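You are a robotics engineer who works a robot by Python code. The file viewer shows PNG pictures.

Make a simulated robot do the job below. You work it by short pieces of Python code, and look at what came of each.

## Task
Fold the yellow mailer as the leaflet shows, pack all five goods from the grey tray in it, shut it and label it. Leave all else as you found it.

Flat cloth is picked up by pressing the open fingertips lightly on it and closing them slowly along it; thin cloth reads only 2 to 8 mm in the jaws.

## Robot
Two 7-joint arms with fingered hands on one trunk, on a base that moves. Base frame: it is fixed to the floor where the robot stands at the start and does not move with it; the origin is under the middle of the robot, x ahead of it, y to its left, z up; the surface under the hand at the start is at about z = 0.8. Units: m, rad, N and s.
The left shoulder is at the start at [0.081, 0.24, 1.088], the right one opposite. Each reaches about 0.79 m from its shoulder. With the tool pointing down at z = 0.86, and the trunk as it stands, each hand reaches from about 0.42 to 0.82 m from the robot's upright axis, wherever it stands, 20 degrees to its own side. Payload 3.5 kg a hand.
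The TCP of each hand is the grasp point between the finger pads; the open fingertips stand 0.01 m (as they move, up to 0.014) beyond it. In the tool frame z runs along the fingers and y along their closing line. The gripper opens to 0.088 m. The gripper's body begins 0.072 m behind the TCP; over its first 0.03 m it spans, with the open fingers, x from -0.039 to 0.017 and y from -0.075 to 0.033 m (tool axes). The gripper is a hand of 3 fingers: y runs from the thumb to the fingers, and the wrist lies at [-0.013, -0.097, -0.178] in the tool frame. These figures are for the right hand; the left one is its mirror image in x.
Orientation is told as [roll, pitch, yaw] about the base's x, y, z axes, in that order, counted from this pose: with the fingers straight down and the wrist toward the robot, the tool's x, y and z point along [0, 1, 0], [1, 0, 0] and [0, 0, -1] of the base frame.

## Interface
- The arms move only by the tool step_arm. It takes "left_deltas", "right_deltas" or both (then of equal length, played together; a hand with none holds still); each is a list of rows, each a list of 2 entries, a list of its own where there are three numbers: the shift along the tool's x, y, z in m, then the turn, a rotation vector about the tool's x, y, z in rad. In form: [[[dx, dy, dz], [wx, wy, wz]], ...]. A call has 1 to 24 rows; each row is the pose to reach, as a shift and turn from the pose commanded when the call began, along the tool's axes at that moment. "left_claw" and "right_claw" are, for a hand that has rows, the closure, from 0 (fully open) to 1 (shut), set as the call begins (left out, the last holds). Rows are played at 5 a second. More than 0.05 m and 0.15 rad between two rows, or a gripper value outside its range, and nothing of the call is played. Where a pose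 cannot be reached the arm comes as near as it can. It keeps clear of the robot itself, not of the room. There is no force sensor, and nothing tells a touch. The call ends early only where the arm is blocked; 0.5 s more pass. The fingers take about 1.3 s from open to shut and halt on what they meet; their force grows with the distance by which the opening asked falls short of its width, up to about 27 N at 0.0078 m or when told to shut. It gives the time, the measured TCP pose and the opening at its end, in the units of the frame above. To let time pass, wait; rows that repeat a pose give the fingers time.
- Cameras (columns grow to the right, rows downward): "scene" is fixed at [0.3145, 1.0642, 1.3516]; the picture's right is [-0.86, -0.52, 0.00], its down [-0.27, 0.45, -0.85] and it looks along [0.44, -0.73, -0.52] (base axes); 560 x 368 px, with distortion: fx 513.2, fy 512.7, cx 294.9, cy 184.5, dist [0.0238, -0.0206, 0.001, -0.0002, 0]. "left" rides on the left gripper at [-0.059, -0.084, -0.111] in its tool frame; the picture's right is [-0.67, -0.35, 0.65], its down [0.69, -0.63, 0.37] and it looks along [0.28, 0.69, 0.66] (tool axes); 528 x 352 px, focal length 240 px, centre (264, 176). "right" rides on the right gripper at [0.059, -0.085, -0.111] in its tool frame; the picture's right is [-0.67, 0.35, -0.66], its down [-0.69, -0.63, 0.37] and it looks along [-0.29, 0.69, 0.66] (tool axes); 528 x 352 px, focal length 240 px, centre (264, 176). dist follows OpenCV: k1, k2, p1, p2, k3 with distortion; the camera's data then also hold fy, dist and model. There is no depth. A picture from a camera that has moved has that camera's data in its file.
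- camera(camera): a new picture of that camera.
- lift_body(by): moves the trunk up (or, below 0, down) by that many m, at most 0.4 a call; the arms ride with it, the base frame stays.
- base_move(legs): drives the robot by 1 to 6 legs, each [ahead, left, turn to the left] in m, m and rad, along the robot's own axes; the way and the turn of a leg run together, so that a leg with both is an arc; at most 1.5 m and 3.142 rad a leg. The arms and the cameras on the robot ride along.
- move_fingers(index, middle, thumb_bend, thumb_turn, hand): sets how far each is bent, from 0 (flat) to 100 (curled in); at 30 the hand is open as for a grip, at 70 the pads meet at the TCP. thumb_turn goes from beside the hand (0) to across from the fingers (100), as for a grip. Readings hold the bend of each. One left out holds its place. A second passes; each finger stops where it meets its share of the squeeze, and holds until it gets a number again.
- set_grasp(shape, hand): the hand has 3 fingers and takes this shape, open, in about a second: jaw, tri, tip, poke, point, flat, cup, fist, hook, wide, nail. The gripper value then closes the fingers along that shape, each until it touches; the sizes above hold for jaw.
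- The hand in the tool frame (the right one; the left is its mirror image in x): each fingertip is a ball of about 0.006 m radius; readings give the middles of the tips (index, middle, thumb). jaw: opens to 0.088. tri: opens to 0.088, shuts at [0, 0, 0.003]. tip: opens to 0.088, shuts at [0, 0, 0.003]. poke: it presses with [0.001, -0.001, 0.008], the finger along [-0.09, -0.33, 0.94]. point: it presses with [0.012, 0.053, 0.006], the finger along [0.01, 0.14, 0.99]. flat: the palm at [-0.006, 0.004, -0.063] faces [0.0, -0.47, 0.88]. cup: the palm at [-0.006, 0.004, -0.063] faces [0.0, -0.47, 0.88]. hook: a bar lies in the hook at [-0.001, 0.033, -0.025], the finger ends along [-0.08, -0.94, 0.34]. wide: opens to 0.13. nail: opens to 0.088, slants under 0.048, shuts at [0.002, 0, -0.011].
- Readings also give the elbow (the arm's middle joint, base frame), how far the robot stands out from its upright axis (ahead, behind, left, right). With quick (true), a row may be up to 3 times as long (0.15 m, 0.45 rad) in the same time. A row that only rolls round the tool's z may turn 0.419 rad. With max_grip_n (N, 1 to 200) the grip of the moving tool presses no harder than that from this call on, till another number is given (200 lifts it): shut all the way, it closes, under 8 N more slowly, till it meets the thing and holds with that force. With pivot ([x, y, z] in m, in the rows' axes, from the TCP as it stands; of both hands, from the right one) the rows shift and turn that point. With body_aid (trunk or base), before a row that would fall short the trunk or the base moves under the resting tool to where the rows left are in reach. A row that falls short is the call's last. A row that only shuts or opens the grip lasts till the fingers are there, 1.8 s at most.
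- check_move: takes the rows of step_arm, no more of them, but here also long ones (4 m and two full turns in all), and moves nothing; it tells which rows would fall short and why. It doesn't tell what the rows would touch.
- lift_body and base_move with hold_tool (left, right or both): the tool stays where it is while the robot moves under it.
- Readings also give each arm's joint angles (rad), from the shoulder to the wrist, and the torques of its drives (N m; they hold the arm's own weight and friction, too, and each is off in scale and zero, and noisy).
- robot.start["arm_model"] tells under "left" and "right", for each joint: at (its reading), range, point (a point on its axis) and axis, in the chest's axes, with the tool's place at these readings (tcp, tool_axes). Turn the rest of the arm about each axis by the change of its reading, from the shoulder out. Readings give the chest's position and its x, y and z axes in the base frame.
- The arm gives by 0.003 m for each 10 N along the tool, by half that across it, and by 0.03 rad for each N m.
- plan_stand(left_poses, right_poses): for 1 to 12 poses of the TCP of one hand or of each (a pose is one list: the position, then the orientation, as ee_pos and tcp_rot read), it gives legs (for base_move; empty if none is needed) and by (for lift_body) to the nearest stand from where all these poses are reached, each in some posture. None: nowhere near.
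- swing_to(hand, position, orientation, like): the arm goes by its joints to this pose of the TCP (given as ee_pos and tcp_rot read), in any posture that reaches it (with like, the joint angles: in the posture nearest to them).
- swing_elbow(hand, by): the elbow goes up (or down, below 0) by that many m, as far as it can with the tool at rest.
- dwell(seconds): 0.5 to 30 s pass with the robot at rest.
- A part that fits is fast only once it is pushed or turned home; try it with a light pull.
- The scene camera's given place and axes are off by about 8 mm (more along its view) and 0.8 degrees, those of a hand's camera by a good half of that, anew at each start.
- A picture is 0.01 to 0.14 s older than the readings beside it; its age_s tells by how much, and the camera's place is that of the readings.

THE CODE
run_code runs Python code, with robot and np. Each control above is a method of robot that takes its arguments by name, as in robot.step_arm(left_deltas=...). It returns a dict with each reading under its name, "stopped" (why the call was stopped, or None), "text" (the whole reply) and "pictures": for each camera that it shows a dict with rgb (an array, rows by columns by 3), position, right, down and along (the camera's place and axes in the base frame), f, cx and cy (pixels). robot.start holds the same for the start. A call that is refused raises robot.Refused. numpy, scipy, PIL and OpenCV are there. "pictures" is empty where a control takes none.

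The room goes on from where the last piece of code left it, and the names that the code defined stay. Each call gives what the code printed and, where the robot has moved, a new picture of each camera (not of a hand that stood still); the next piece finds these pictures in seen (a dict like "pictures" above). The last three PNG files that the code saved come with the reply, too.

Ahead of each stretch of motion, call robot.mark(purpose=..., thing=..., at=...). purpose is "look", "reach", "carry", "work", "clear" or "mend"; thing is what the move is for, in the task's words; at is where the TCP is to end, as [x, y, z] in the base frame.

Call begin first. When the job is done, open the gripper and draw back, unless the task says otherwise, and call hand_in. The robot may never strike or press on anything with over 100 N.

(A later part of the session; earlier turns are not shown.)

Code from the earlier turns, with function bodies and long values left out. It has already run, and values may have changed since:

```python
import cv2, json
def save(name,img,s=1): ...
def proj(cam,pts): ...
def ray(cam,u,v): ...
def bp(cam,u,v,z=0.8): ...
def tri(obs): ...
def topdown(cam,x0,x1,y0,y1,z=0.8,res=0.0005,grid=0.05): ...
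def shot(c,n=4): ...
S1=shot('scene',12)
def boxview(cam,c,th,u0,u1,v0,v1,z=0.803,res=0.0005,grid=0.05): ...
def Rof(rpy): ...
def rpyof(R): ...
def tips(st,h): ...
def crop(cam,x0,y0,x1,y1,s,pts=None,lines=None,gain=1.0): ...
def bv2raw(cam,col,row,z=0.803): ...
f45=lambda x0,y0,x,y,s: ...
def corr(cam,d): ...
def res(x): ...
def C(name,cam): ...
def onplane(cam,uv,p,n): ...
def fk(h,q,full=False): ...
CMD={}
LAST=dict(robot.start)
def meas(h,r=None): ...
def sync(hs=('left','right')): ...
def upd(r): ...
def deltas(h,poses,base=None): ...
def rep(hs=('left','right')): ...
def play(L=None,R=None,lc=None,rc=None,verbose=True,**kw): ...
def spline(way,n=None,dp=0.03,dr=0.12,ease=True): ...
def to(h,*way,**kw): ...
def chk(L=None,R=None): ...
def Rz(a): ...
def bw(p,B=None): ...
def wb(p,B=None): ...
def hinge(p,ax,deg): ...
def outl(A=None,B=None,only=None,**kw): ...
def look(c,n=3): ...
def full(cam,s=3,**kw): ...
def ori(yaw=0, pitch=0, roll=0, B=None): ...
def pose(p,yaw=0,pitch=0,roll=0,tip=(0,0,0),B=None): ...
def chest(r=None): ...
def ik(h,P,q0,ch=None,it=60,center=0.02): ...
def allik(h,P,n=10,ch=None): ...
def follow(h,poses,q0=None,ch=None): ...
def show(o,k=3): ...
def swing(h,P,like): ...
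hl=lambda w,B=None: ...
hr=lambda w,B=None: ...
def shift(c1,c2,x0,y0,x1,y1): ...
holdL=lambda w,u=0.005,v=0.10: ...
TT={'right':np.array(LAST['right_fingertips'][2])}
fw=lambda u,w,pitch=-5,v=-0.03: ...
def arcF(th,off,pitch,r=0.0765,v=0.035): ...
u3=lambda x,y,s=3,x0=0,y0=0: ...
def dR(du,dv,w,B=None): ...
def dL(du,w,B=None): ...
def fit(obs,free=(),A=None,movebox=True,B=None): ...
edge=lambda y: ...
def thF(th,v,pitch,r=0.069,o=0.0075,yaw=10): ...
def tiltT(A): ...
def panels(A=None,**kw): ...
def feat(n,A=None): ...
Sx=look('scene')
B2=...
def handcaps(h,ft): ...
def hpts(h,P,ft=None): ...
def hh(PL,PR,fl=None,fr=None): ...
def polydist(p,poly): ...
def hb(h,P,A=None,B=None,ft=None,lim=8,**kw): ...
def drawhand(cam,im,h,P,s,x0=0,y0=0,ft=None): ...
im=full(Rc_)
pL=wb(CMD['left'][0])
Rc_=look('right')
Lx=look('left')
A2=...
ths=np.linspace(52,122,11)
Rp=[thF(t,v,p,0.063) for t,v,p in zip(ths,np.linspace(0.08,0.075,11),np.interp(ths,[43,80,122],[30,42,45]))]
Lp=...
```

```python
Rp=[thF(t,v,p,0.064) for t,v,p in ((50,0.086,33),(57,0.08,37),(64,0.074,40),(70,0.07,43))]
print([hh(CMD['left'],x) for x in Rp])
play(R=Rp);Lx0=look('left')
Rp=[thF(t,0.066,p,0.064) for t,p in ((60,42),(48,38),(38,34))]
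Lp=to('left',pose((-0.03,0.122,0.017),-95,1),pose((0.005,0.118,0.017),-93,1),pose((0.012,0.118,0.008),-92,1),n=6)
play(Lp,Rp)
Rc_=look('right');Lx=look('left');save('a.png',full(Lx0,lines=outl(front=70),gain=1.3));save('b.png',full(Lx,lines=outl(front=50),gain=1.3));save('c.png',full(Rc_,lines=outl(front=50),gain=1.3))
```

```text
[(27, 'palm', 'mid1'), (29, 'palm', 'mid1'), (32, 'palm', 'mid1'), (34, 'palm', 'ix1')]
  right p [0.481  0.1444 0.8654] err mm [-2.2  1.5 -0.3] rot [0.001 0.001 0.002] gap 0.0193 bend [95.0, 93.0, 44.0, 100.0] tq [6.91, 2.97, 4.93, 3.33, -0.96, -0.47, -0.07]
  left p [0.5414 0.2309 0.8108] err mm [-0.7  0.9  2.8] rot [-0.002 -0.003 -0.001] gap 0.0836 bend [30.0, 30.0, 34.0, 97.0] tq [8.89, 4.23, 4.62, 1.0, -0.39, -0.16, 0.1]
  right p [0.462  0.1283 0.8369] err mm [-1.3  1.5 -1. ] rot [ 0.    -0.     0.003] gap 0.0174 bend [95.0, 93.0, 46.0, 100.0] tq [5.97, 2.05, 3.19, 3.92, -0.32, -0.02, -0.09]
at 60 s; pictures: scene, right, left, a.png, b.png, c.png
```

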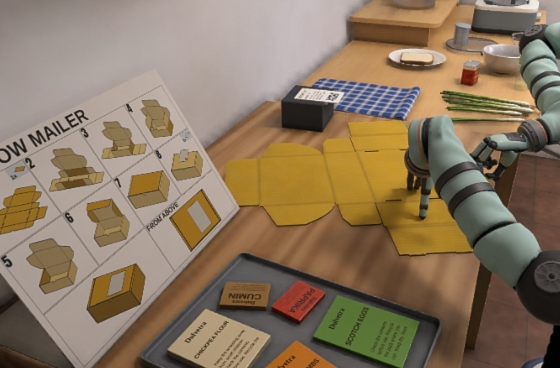

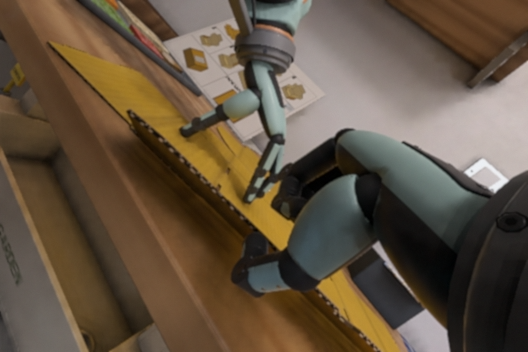

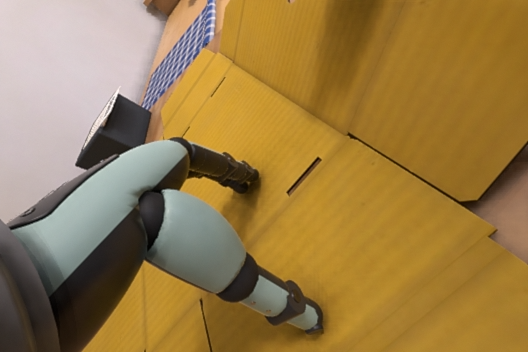

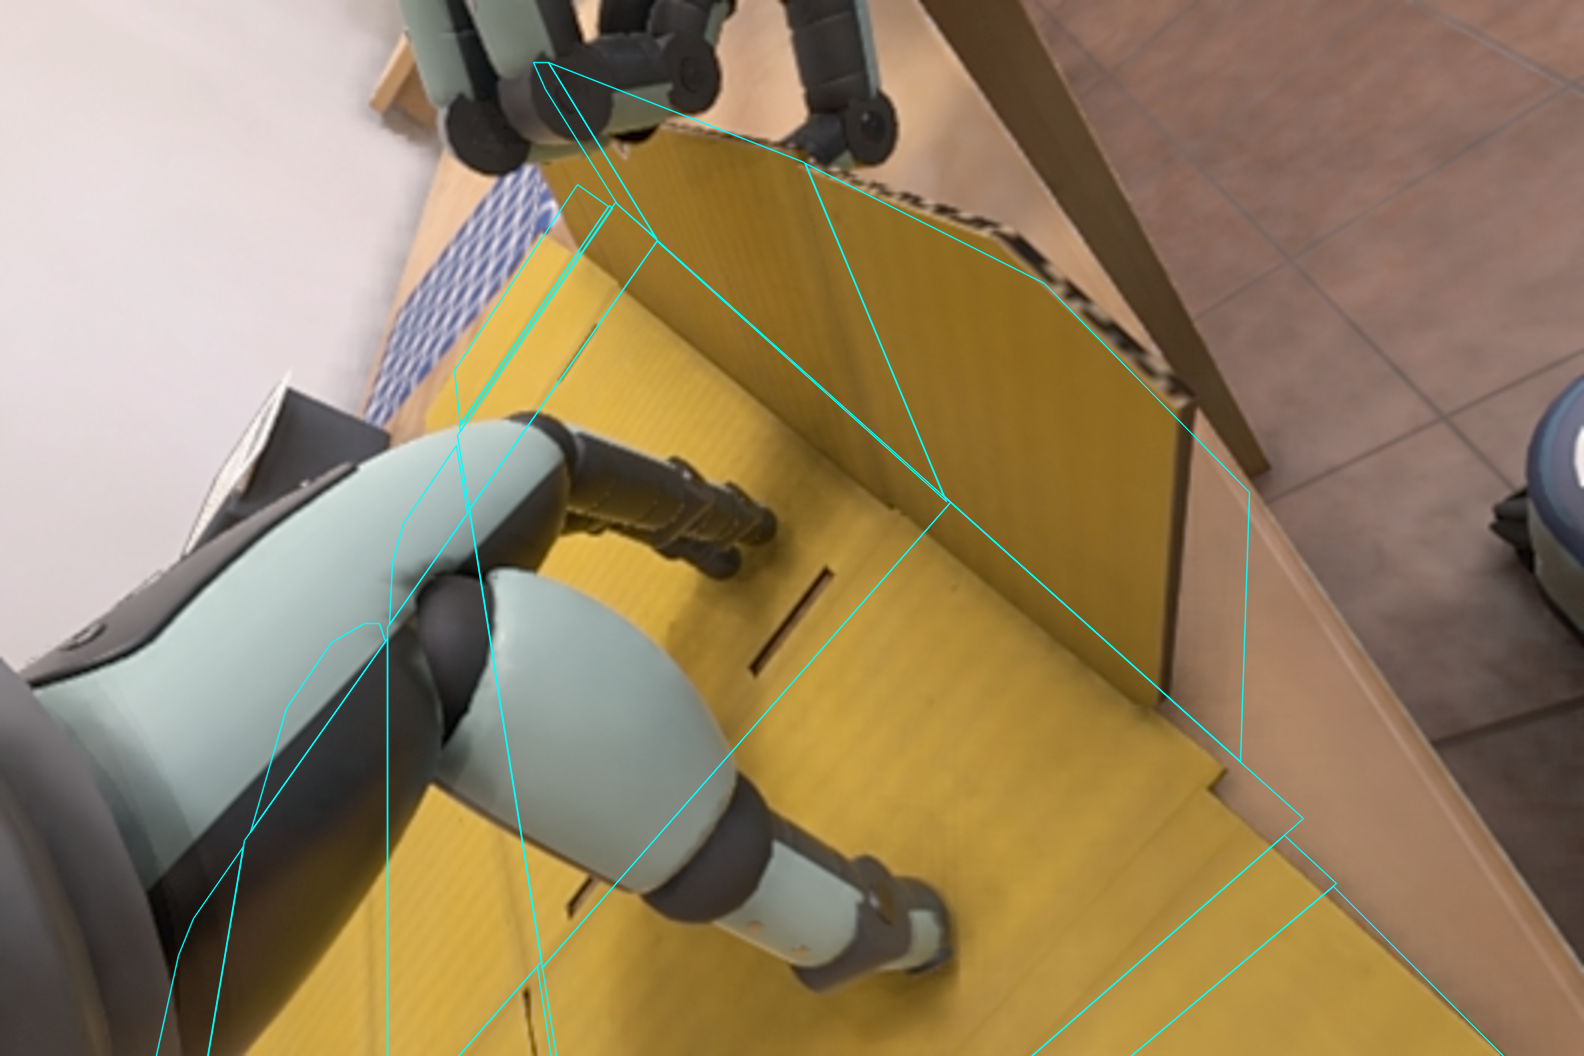

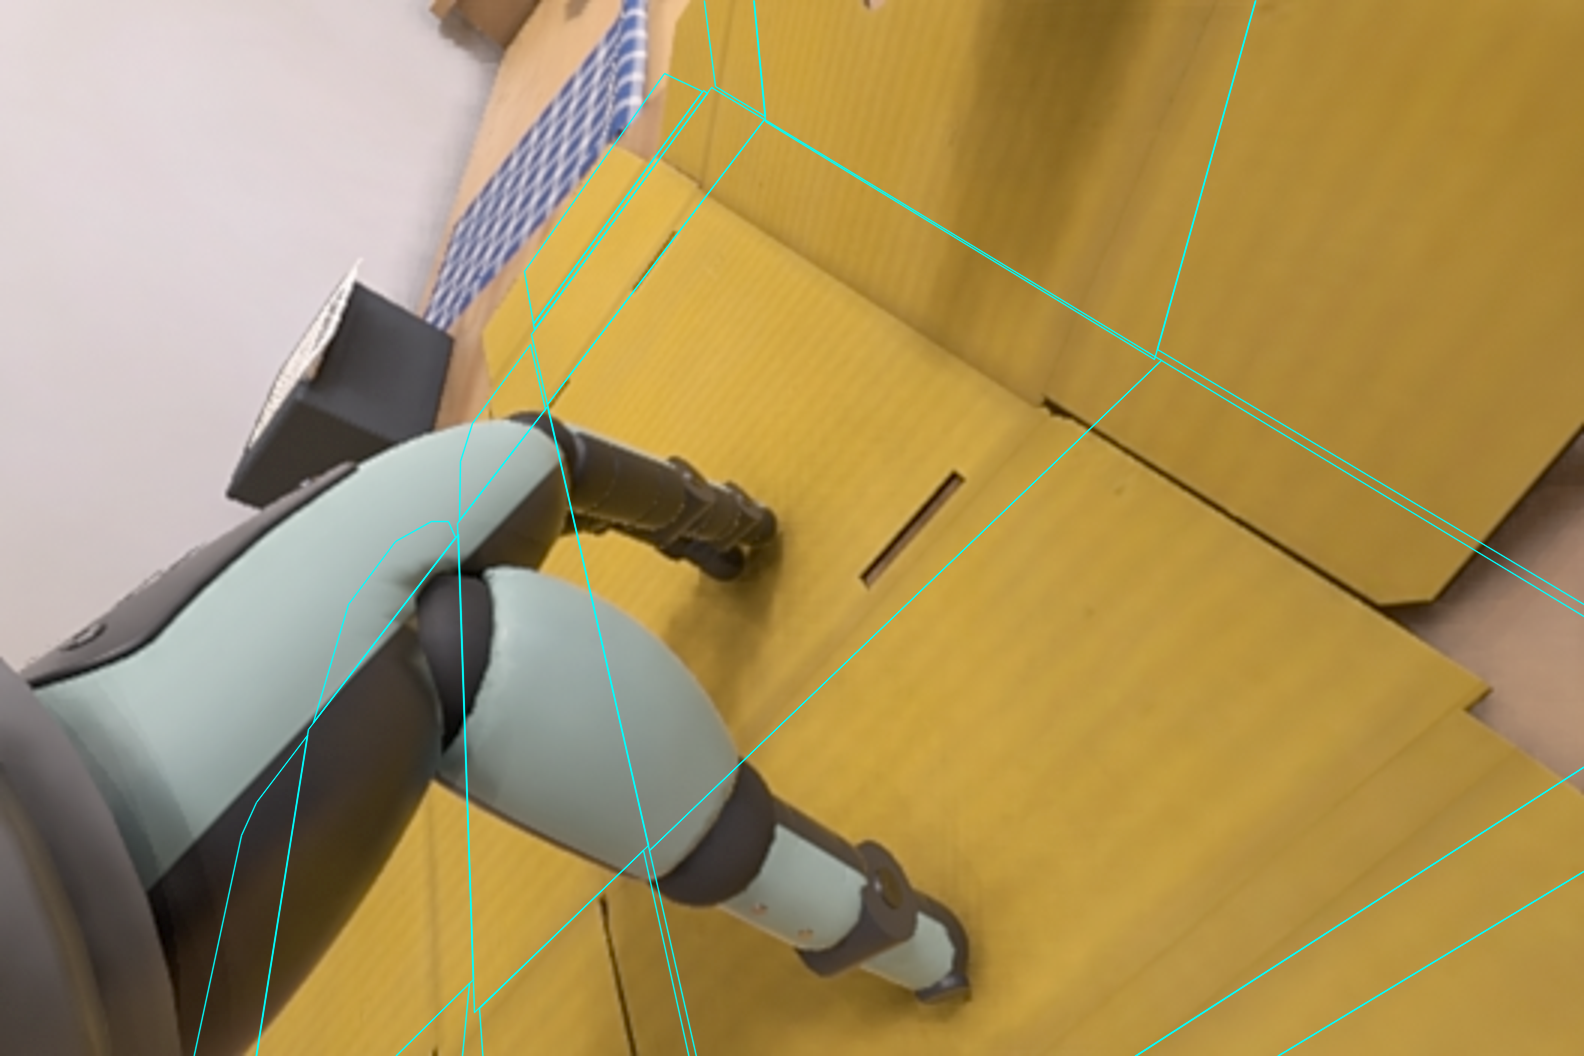

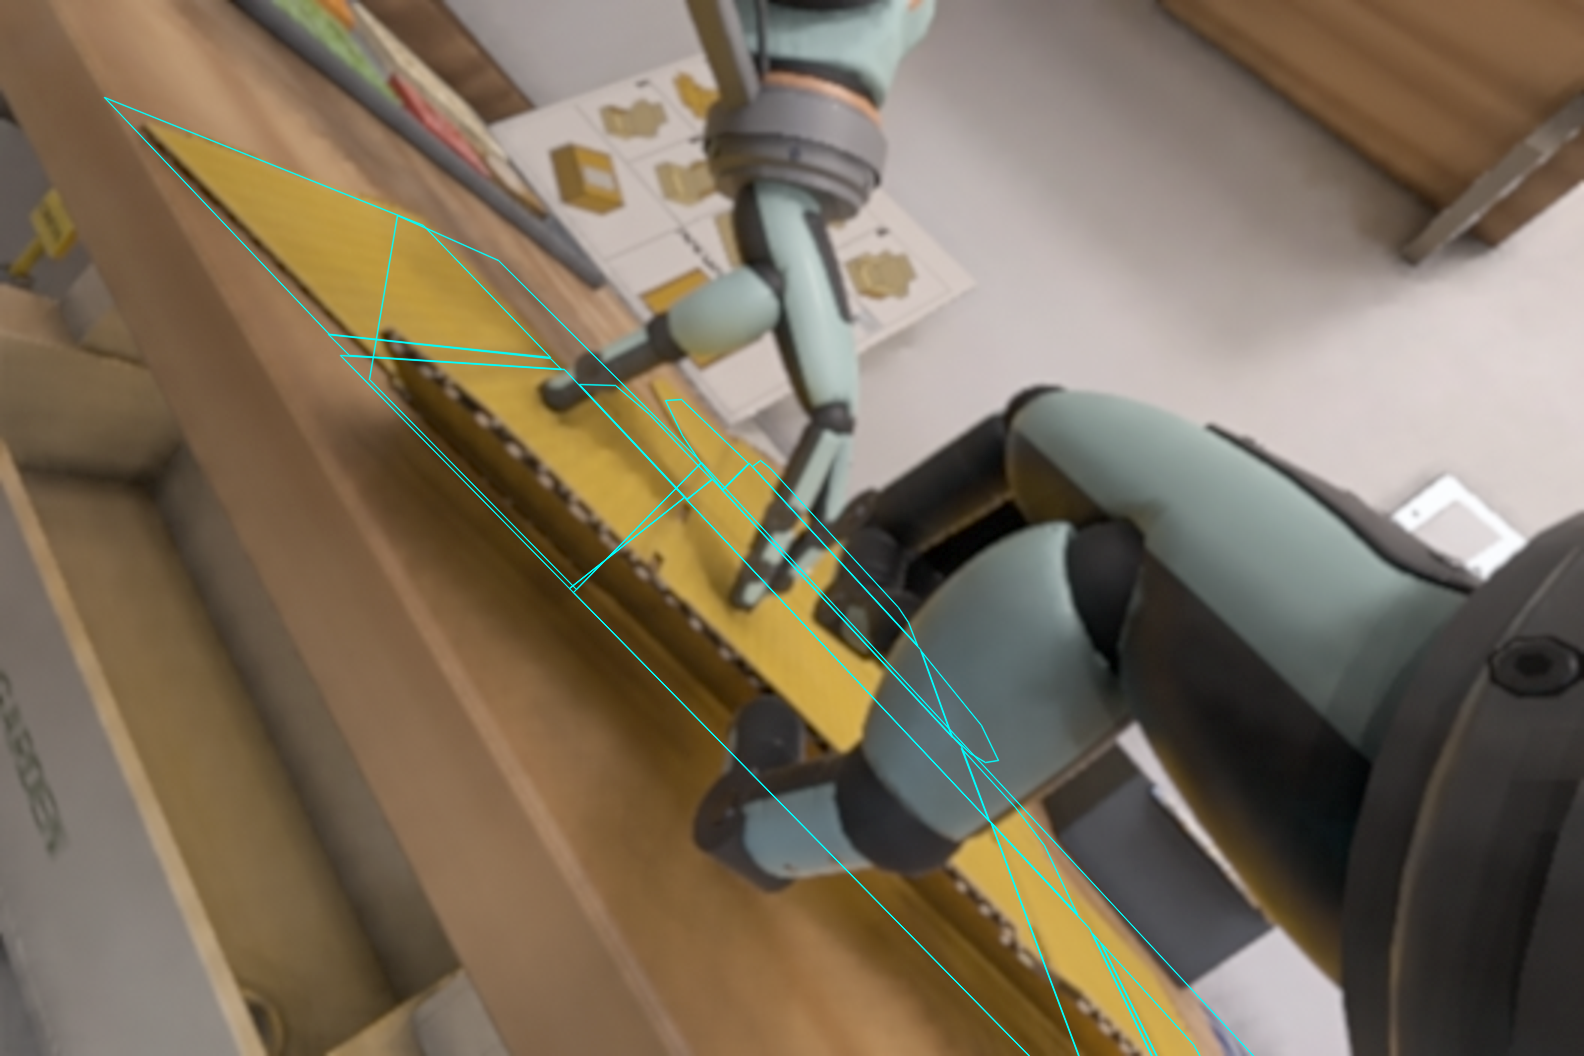

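```python
Ba,Aa=fit([(Lx0,'F2L',u3(829,571)),(Lx0,'F1L',u3(753,671)),(Lx0,'B2L',u3(570,912)),(Lx0,'F2R',u3(595,326)),(Lx0,'F1R',u3(559,382)),(Lx0,('sL',2),u3(1222,772)),(Lx0,('eFL',2),u3(1178,408)),(Lx0,('front',3),u3(795,152))],free=('front','tilt'),A=dict(front=55))
Sx=look('scene')
Bb,Ab=fit([(Lx,'F2L',u3(957,475)),(Lx,'F1L',u3(864,583)),(Lx,'F2R',u3(675,232)),(Lx,'F1R',u3(634,289)),(Lx,('sL',2),u3(1488,690)),(Lx,('iR',2),u3(612,146)),(Rc_,('eFL',2),u3(392,330)),(Rc_,('iL',2),u3(146,123))],free=('front',),A=dict(front=35))
save('a.png',crop(Sx,210,80,560,300,4.5,lines=outl(Ab,Bb)));save('b.png',full(Rc_,lines=outl(Ab,Bb),gain=1.3))
print(hb('right',meas('right'),Ab,Bb))
```

```text
box [0.6073 0.1267] 34.4 {'front': np.float64(61.4), 'tilt': np.float64(0.3)} res [ 0.2 -0.4 -0.7  0.7 -1.2  0.8  0.5 -1.5  0.1 -1.1 -0.6 -0.7  1.3 -0.7 -1.   1.9]
box [0.6167 0.1331] 35.0 {'front': np.float64(29.2)} res [ 2.7  0.9  1.5  1.   0.3  0.4 -0.3  1.2  2.6 -0.  -0.8 -0.4  1.2  1.7  3.6  5. ]
{'front:th3': 5}
at 60 s; pictures: a.png, b.png
```

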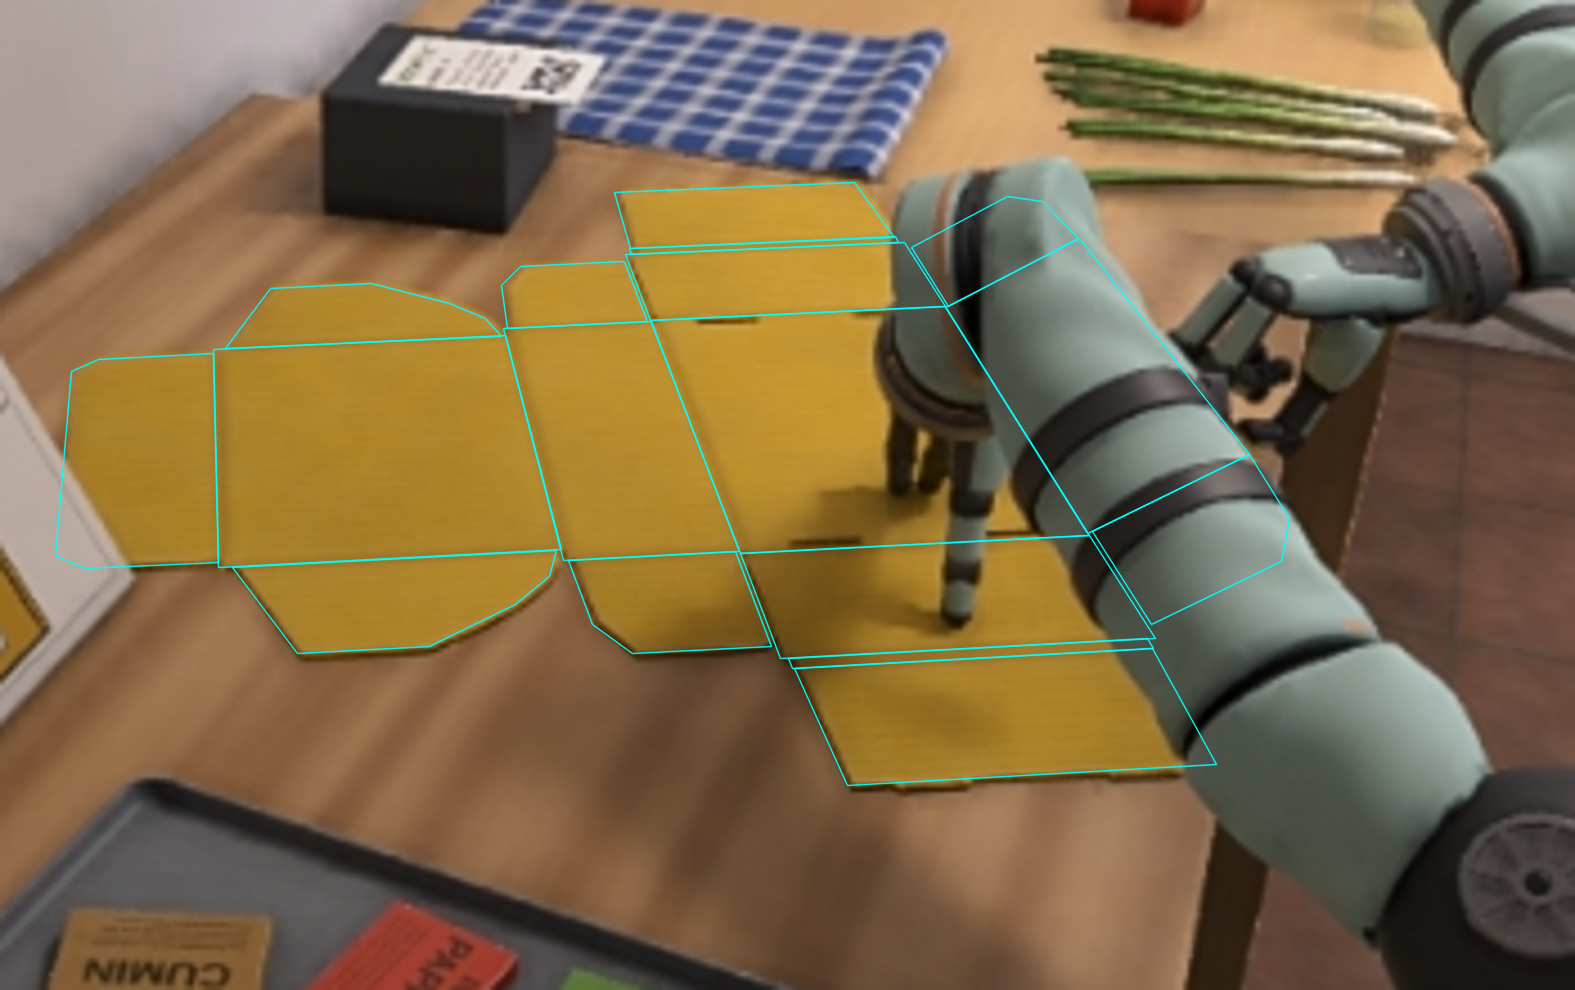

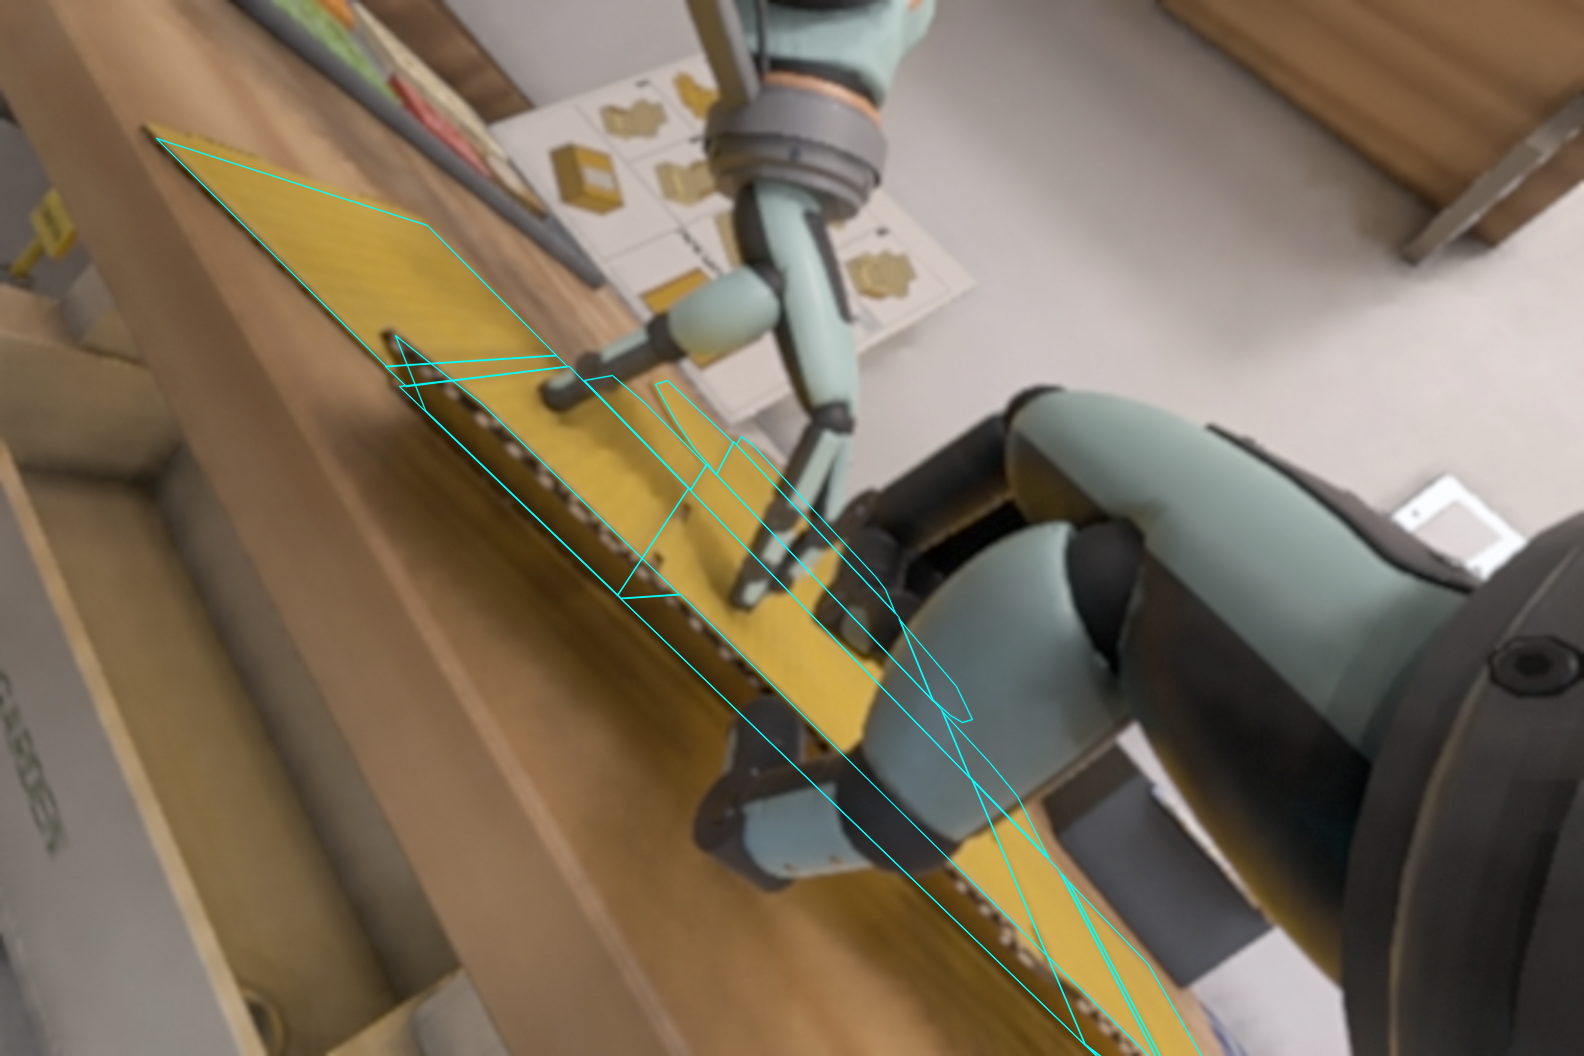

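```python
BOX=list(Bb)
def shiftg(c1,c2,x0,y0,x1,y1):
    g=lambda c:cv2.cvtColor(c['rgb'][y0:y1,x0:x1],cv2.COLOR_RGB2GRAY).astype(np.float32)
    W=np.eye(2,3,dtype=np.float32);cc,W=cv2.findTransformECC(g(c1),g(c2),W,cv2.MOTION_TRANSLATION);return W[:,2]
print('leaflet',shiftg(S1,Sx,150,170,225,260),'stand',shiftg(S1,Sx,280,82,345,130))
print(wb(CMD['left'][0]),wb(CMD['right'][0]+CMD['right'][1]@TT['right']),bw((0.375,0.085,0)),bw((0.362,0.097,0)))
HL=pose((0.012,0.07,0.005),-95,1)
ths=np.linspace(34,126,13)
Rp=[thF(t,0.07,p,0.066,yaw=5) for t,p in zip(ths,np.interp(ths,[34,80,126],[34,46,56]))]
for t,r_ in list(zip(ths,Rp))[::2]: print(round(t),hh(HL,r_),hb('right',r_,front=t),{k:v for k,v in hb('left',HL,front=t,lim=15).items() if k[:2] in('fr','eF')})
r=chk([HL],Rp)
```

```text
leaflet [-0.02   -0.0032] stand [-0.0173  0.0104]
[-0.0055  0.1221  0.008 ] [-0.1536  0.0821  0.0347] [0.875  0.4179 0.8   ] [0.8575 0.4203 0.8   ]
34 (84, 'palm', 'mid1') {'front:ix2': 7, 'front:th3': 0} {}
49 (77, 'palm', 'mid1') {'front:ix2': 5, 'front:ix3': 6, 'front:th3': 0} {}
65 (69, 'palm', 'mid1') {'front:ix2': 6, 'front:ix3': 7, 'front:mid2': 8, 'front:th3': 1} {}
80 (59, 'palm', 'mid1') {'front:th3': 1} {}
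95 (47, 'palm', 'mid1') {'front:th3': 1} {}
111 (33, 'palm', 'mid1') {'front:th2': 6, 'front:th3': 1} {}
126 (19, 'palm', 'mid1') {'front:th2': 1, 'front:th3': 1} {}
every row is in reach
left fingertips at the last pose, as now bent (base frame): [[0.607, 0.152, 0.805], [0.619, 0.158, 0.804], [0.561, 0.242, 0.804]]
right fingertips at the last pose, as now bent (base frame): [[0.524, 0.156, 0.885], [0.535, 0.151, 0.891], [0.54, 0.166, 0.859]]
at 60 s; pictures: scene
```

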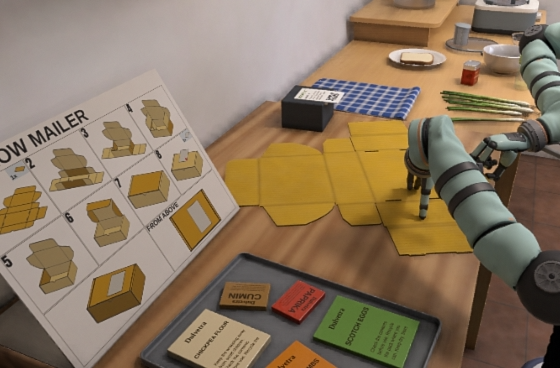

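```python
Lp=to('left',pose((-0.002,0.113,0.0145),-97,1),pose((0.012,0.072,0.0145),-95,1),HL,n=5)
Rp=to('right',pose((-0.153,0.074,0.023),6,33,tip=TT['right']),thF(26,0.07,33,0.066,yaw=5),n=5)
Rq=[thF(t,0.07,p,0.066,yaw=5) for t,p in zip(ths,np.interp(ths,[34,80,126],[34,46,56]))]
play(Lp,Rp+Rq[:7])
Lx=look('left');Rc_=look('right');save('a.png',full(Lx,lines=outl(front=80),gain=1.3));save('b.png',full(Rc_,lines=outl(front=80),gain=1.3))
```

```text
left p [0.5871 0.1989 0.811 ] err mm [0.7 1.6 6. ] rot [-0.009 -0.012 -0.001] gap 0.0878 bend [30.0, 30.0, 29.0, 97.0] tq [8.1, 2.98, 1.95, 1.16, -0.07, -0.49, 0.1]
  right p [0.5149 0.1516 0.8737] err mm [-1.6  2.6  0.6] rot [0.001 0.002 0.002] gap 0.0186 bend [95.0, 93.0, 44.0, 100.0] tq [7.1, 1.93, 4.88, 3.27, -0.74, -0.33, -0.08]
at 63 s; pictures: scene, right, left, a.png, b.png
```

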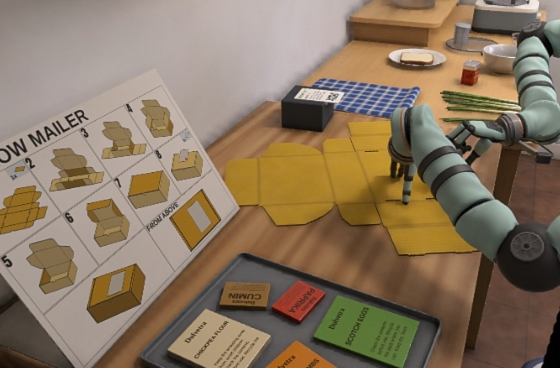

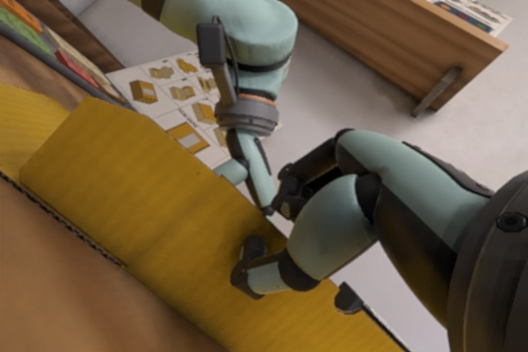

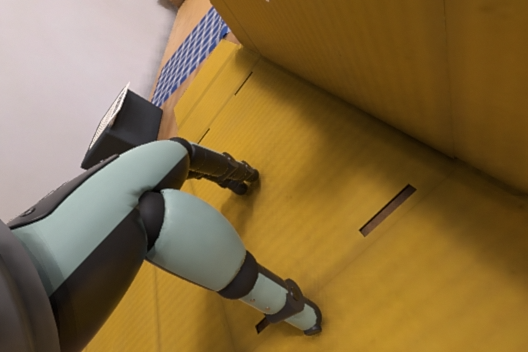

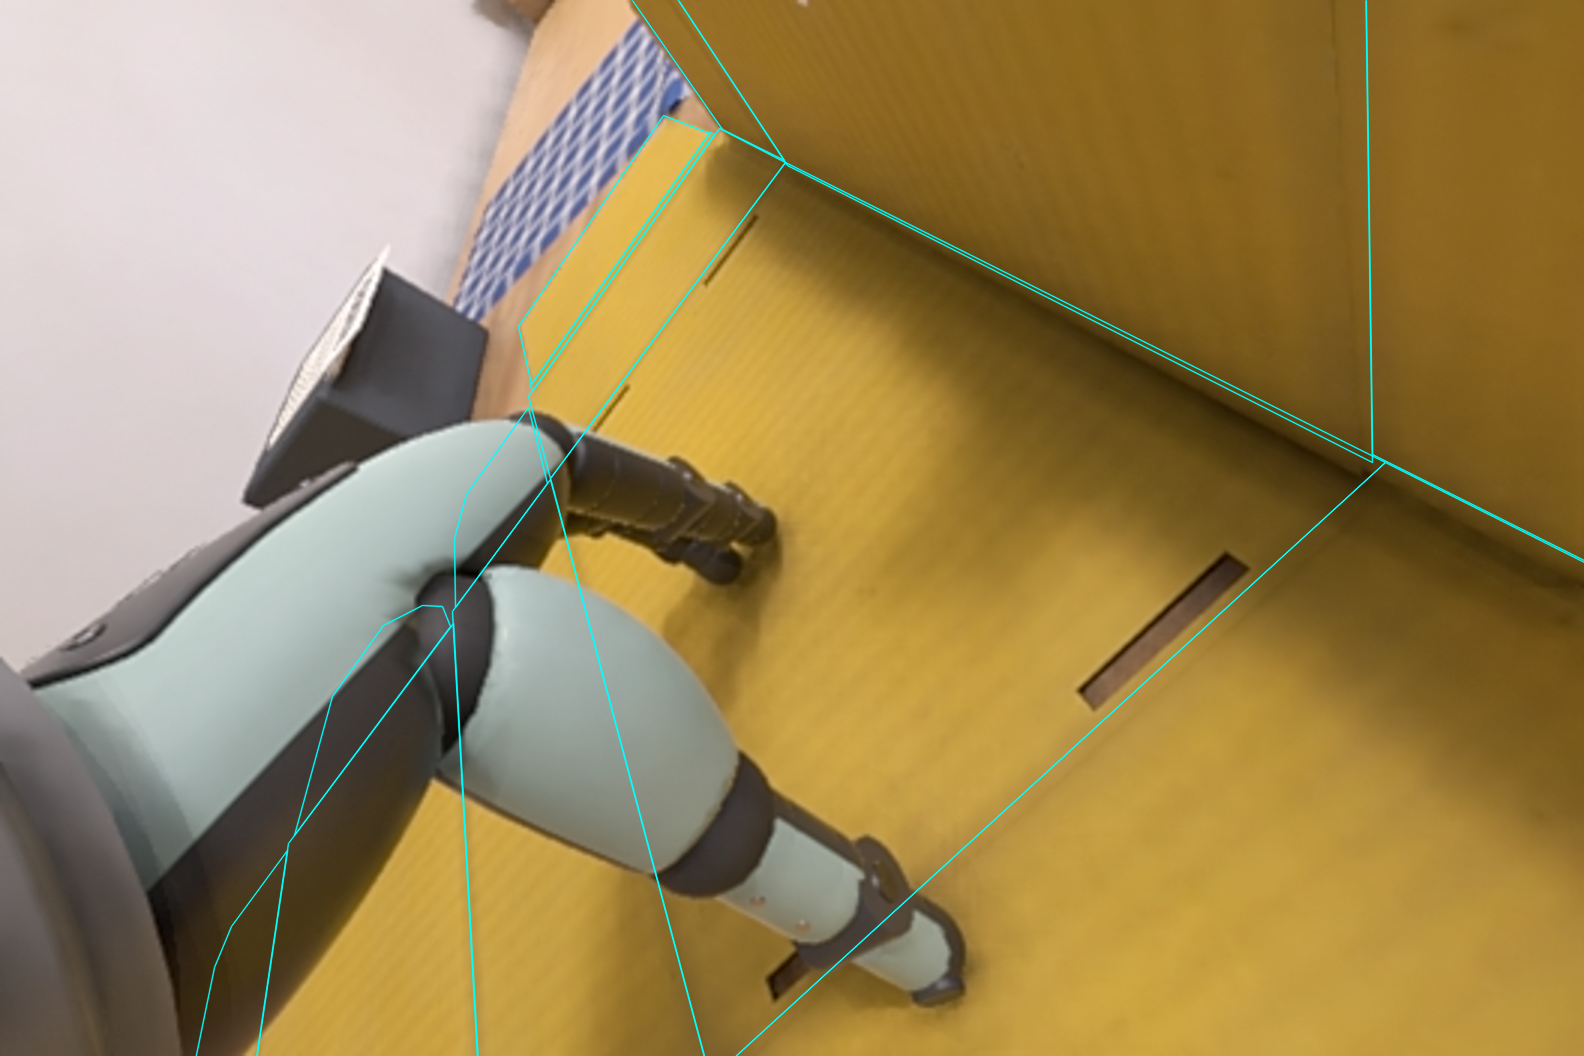

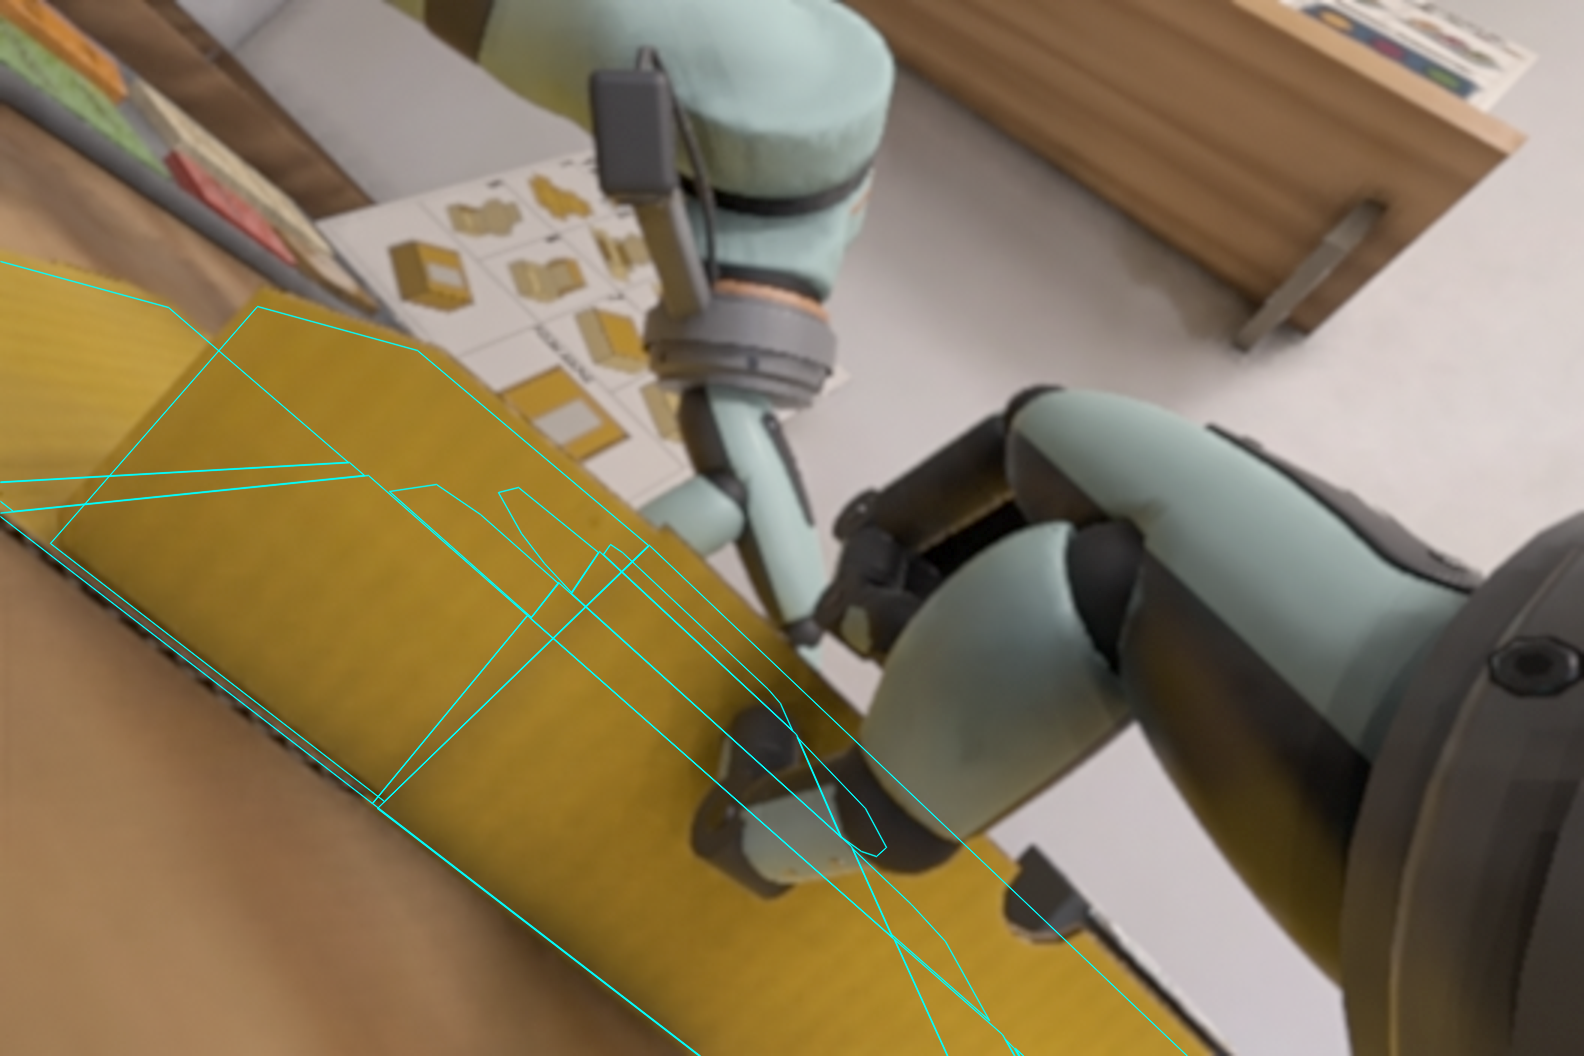

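```python
play(R=Rq[7:]);Lx0=look('left')
robot.mark(purpose='clear',thing='front wall of the mailer',at=list(thF(75,0.07,40,0.066,yaw=5)[0]))
play(R=[thF(t,0.07,p,0.066,yaw=5) for t,p in ((114,53),(101,49),(88,44),(76,39))])
Lx=look('left');Rc_=look('right');Sx=look('scene')
save('a.png',full(Lx0,lines=outl(front=126),gain=1.3));save('b.png',full(Lx,lines=outl(front=90),gain=1.3));save('c.png',full(Rc_,lines=outl(front=90),gain=1.3))
```

```text
right p [0.5561 0.1789 0.8712] err mm [-1.3  1.4  0.1] rot [-0.003 -0.001  0.003] gap 0.0171 bend [95.0, 93.0, 46.0, 100.0] tq [7.0, 2.17, 4.41, 1.98, -0.22, -0.15, -0.09]
  right p [0.5114 0.1494 0.8684] err mm [-2.2  2.4 -0.3] rot [ 0.006 -0.002  0.003] gap 0.0173 bend [95.0, 93.0, 46.0, 100.0] tq [6.87, 2.09, 4.05, 2.66, -0.3, -0.15, -0.1]
at 69 s; pictures: scene, right, left, a.png, b.png, c.png
```

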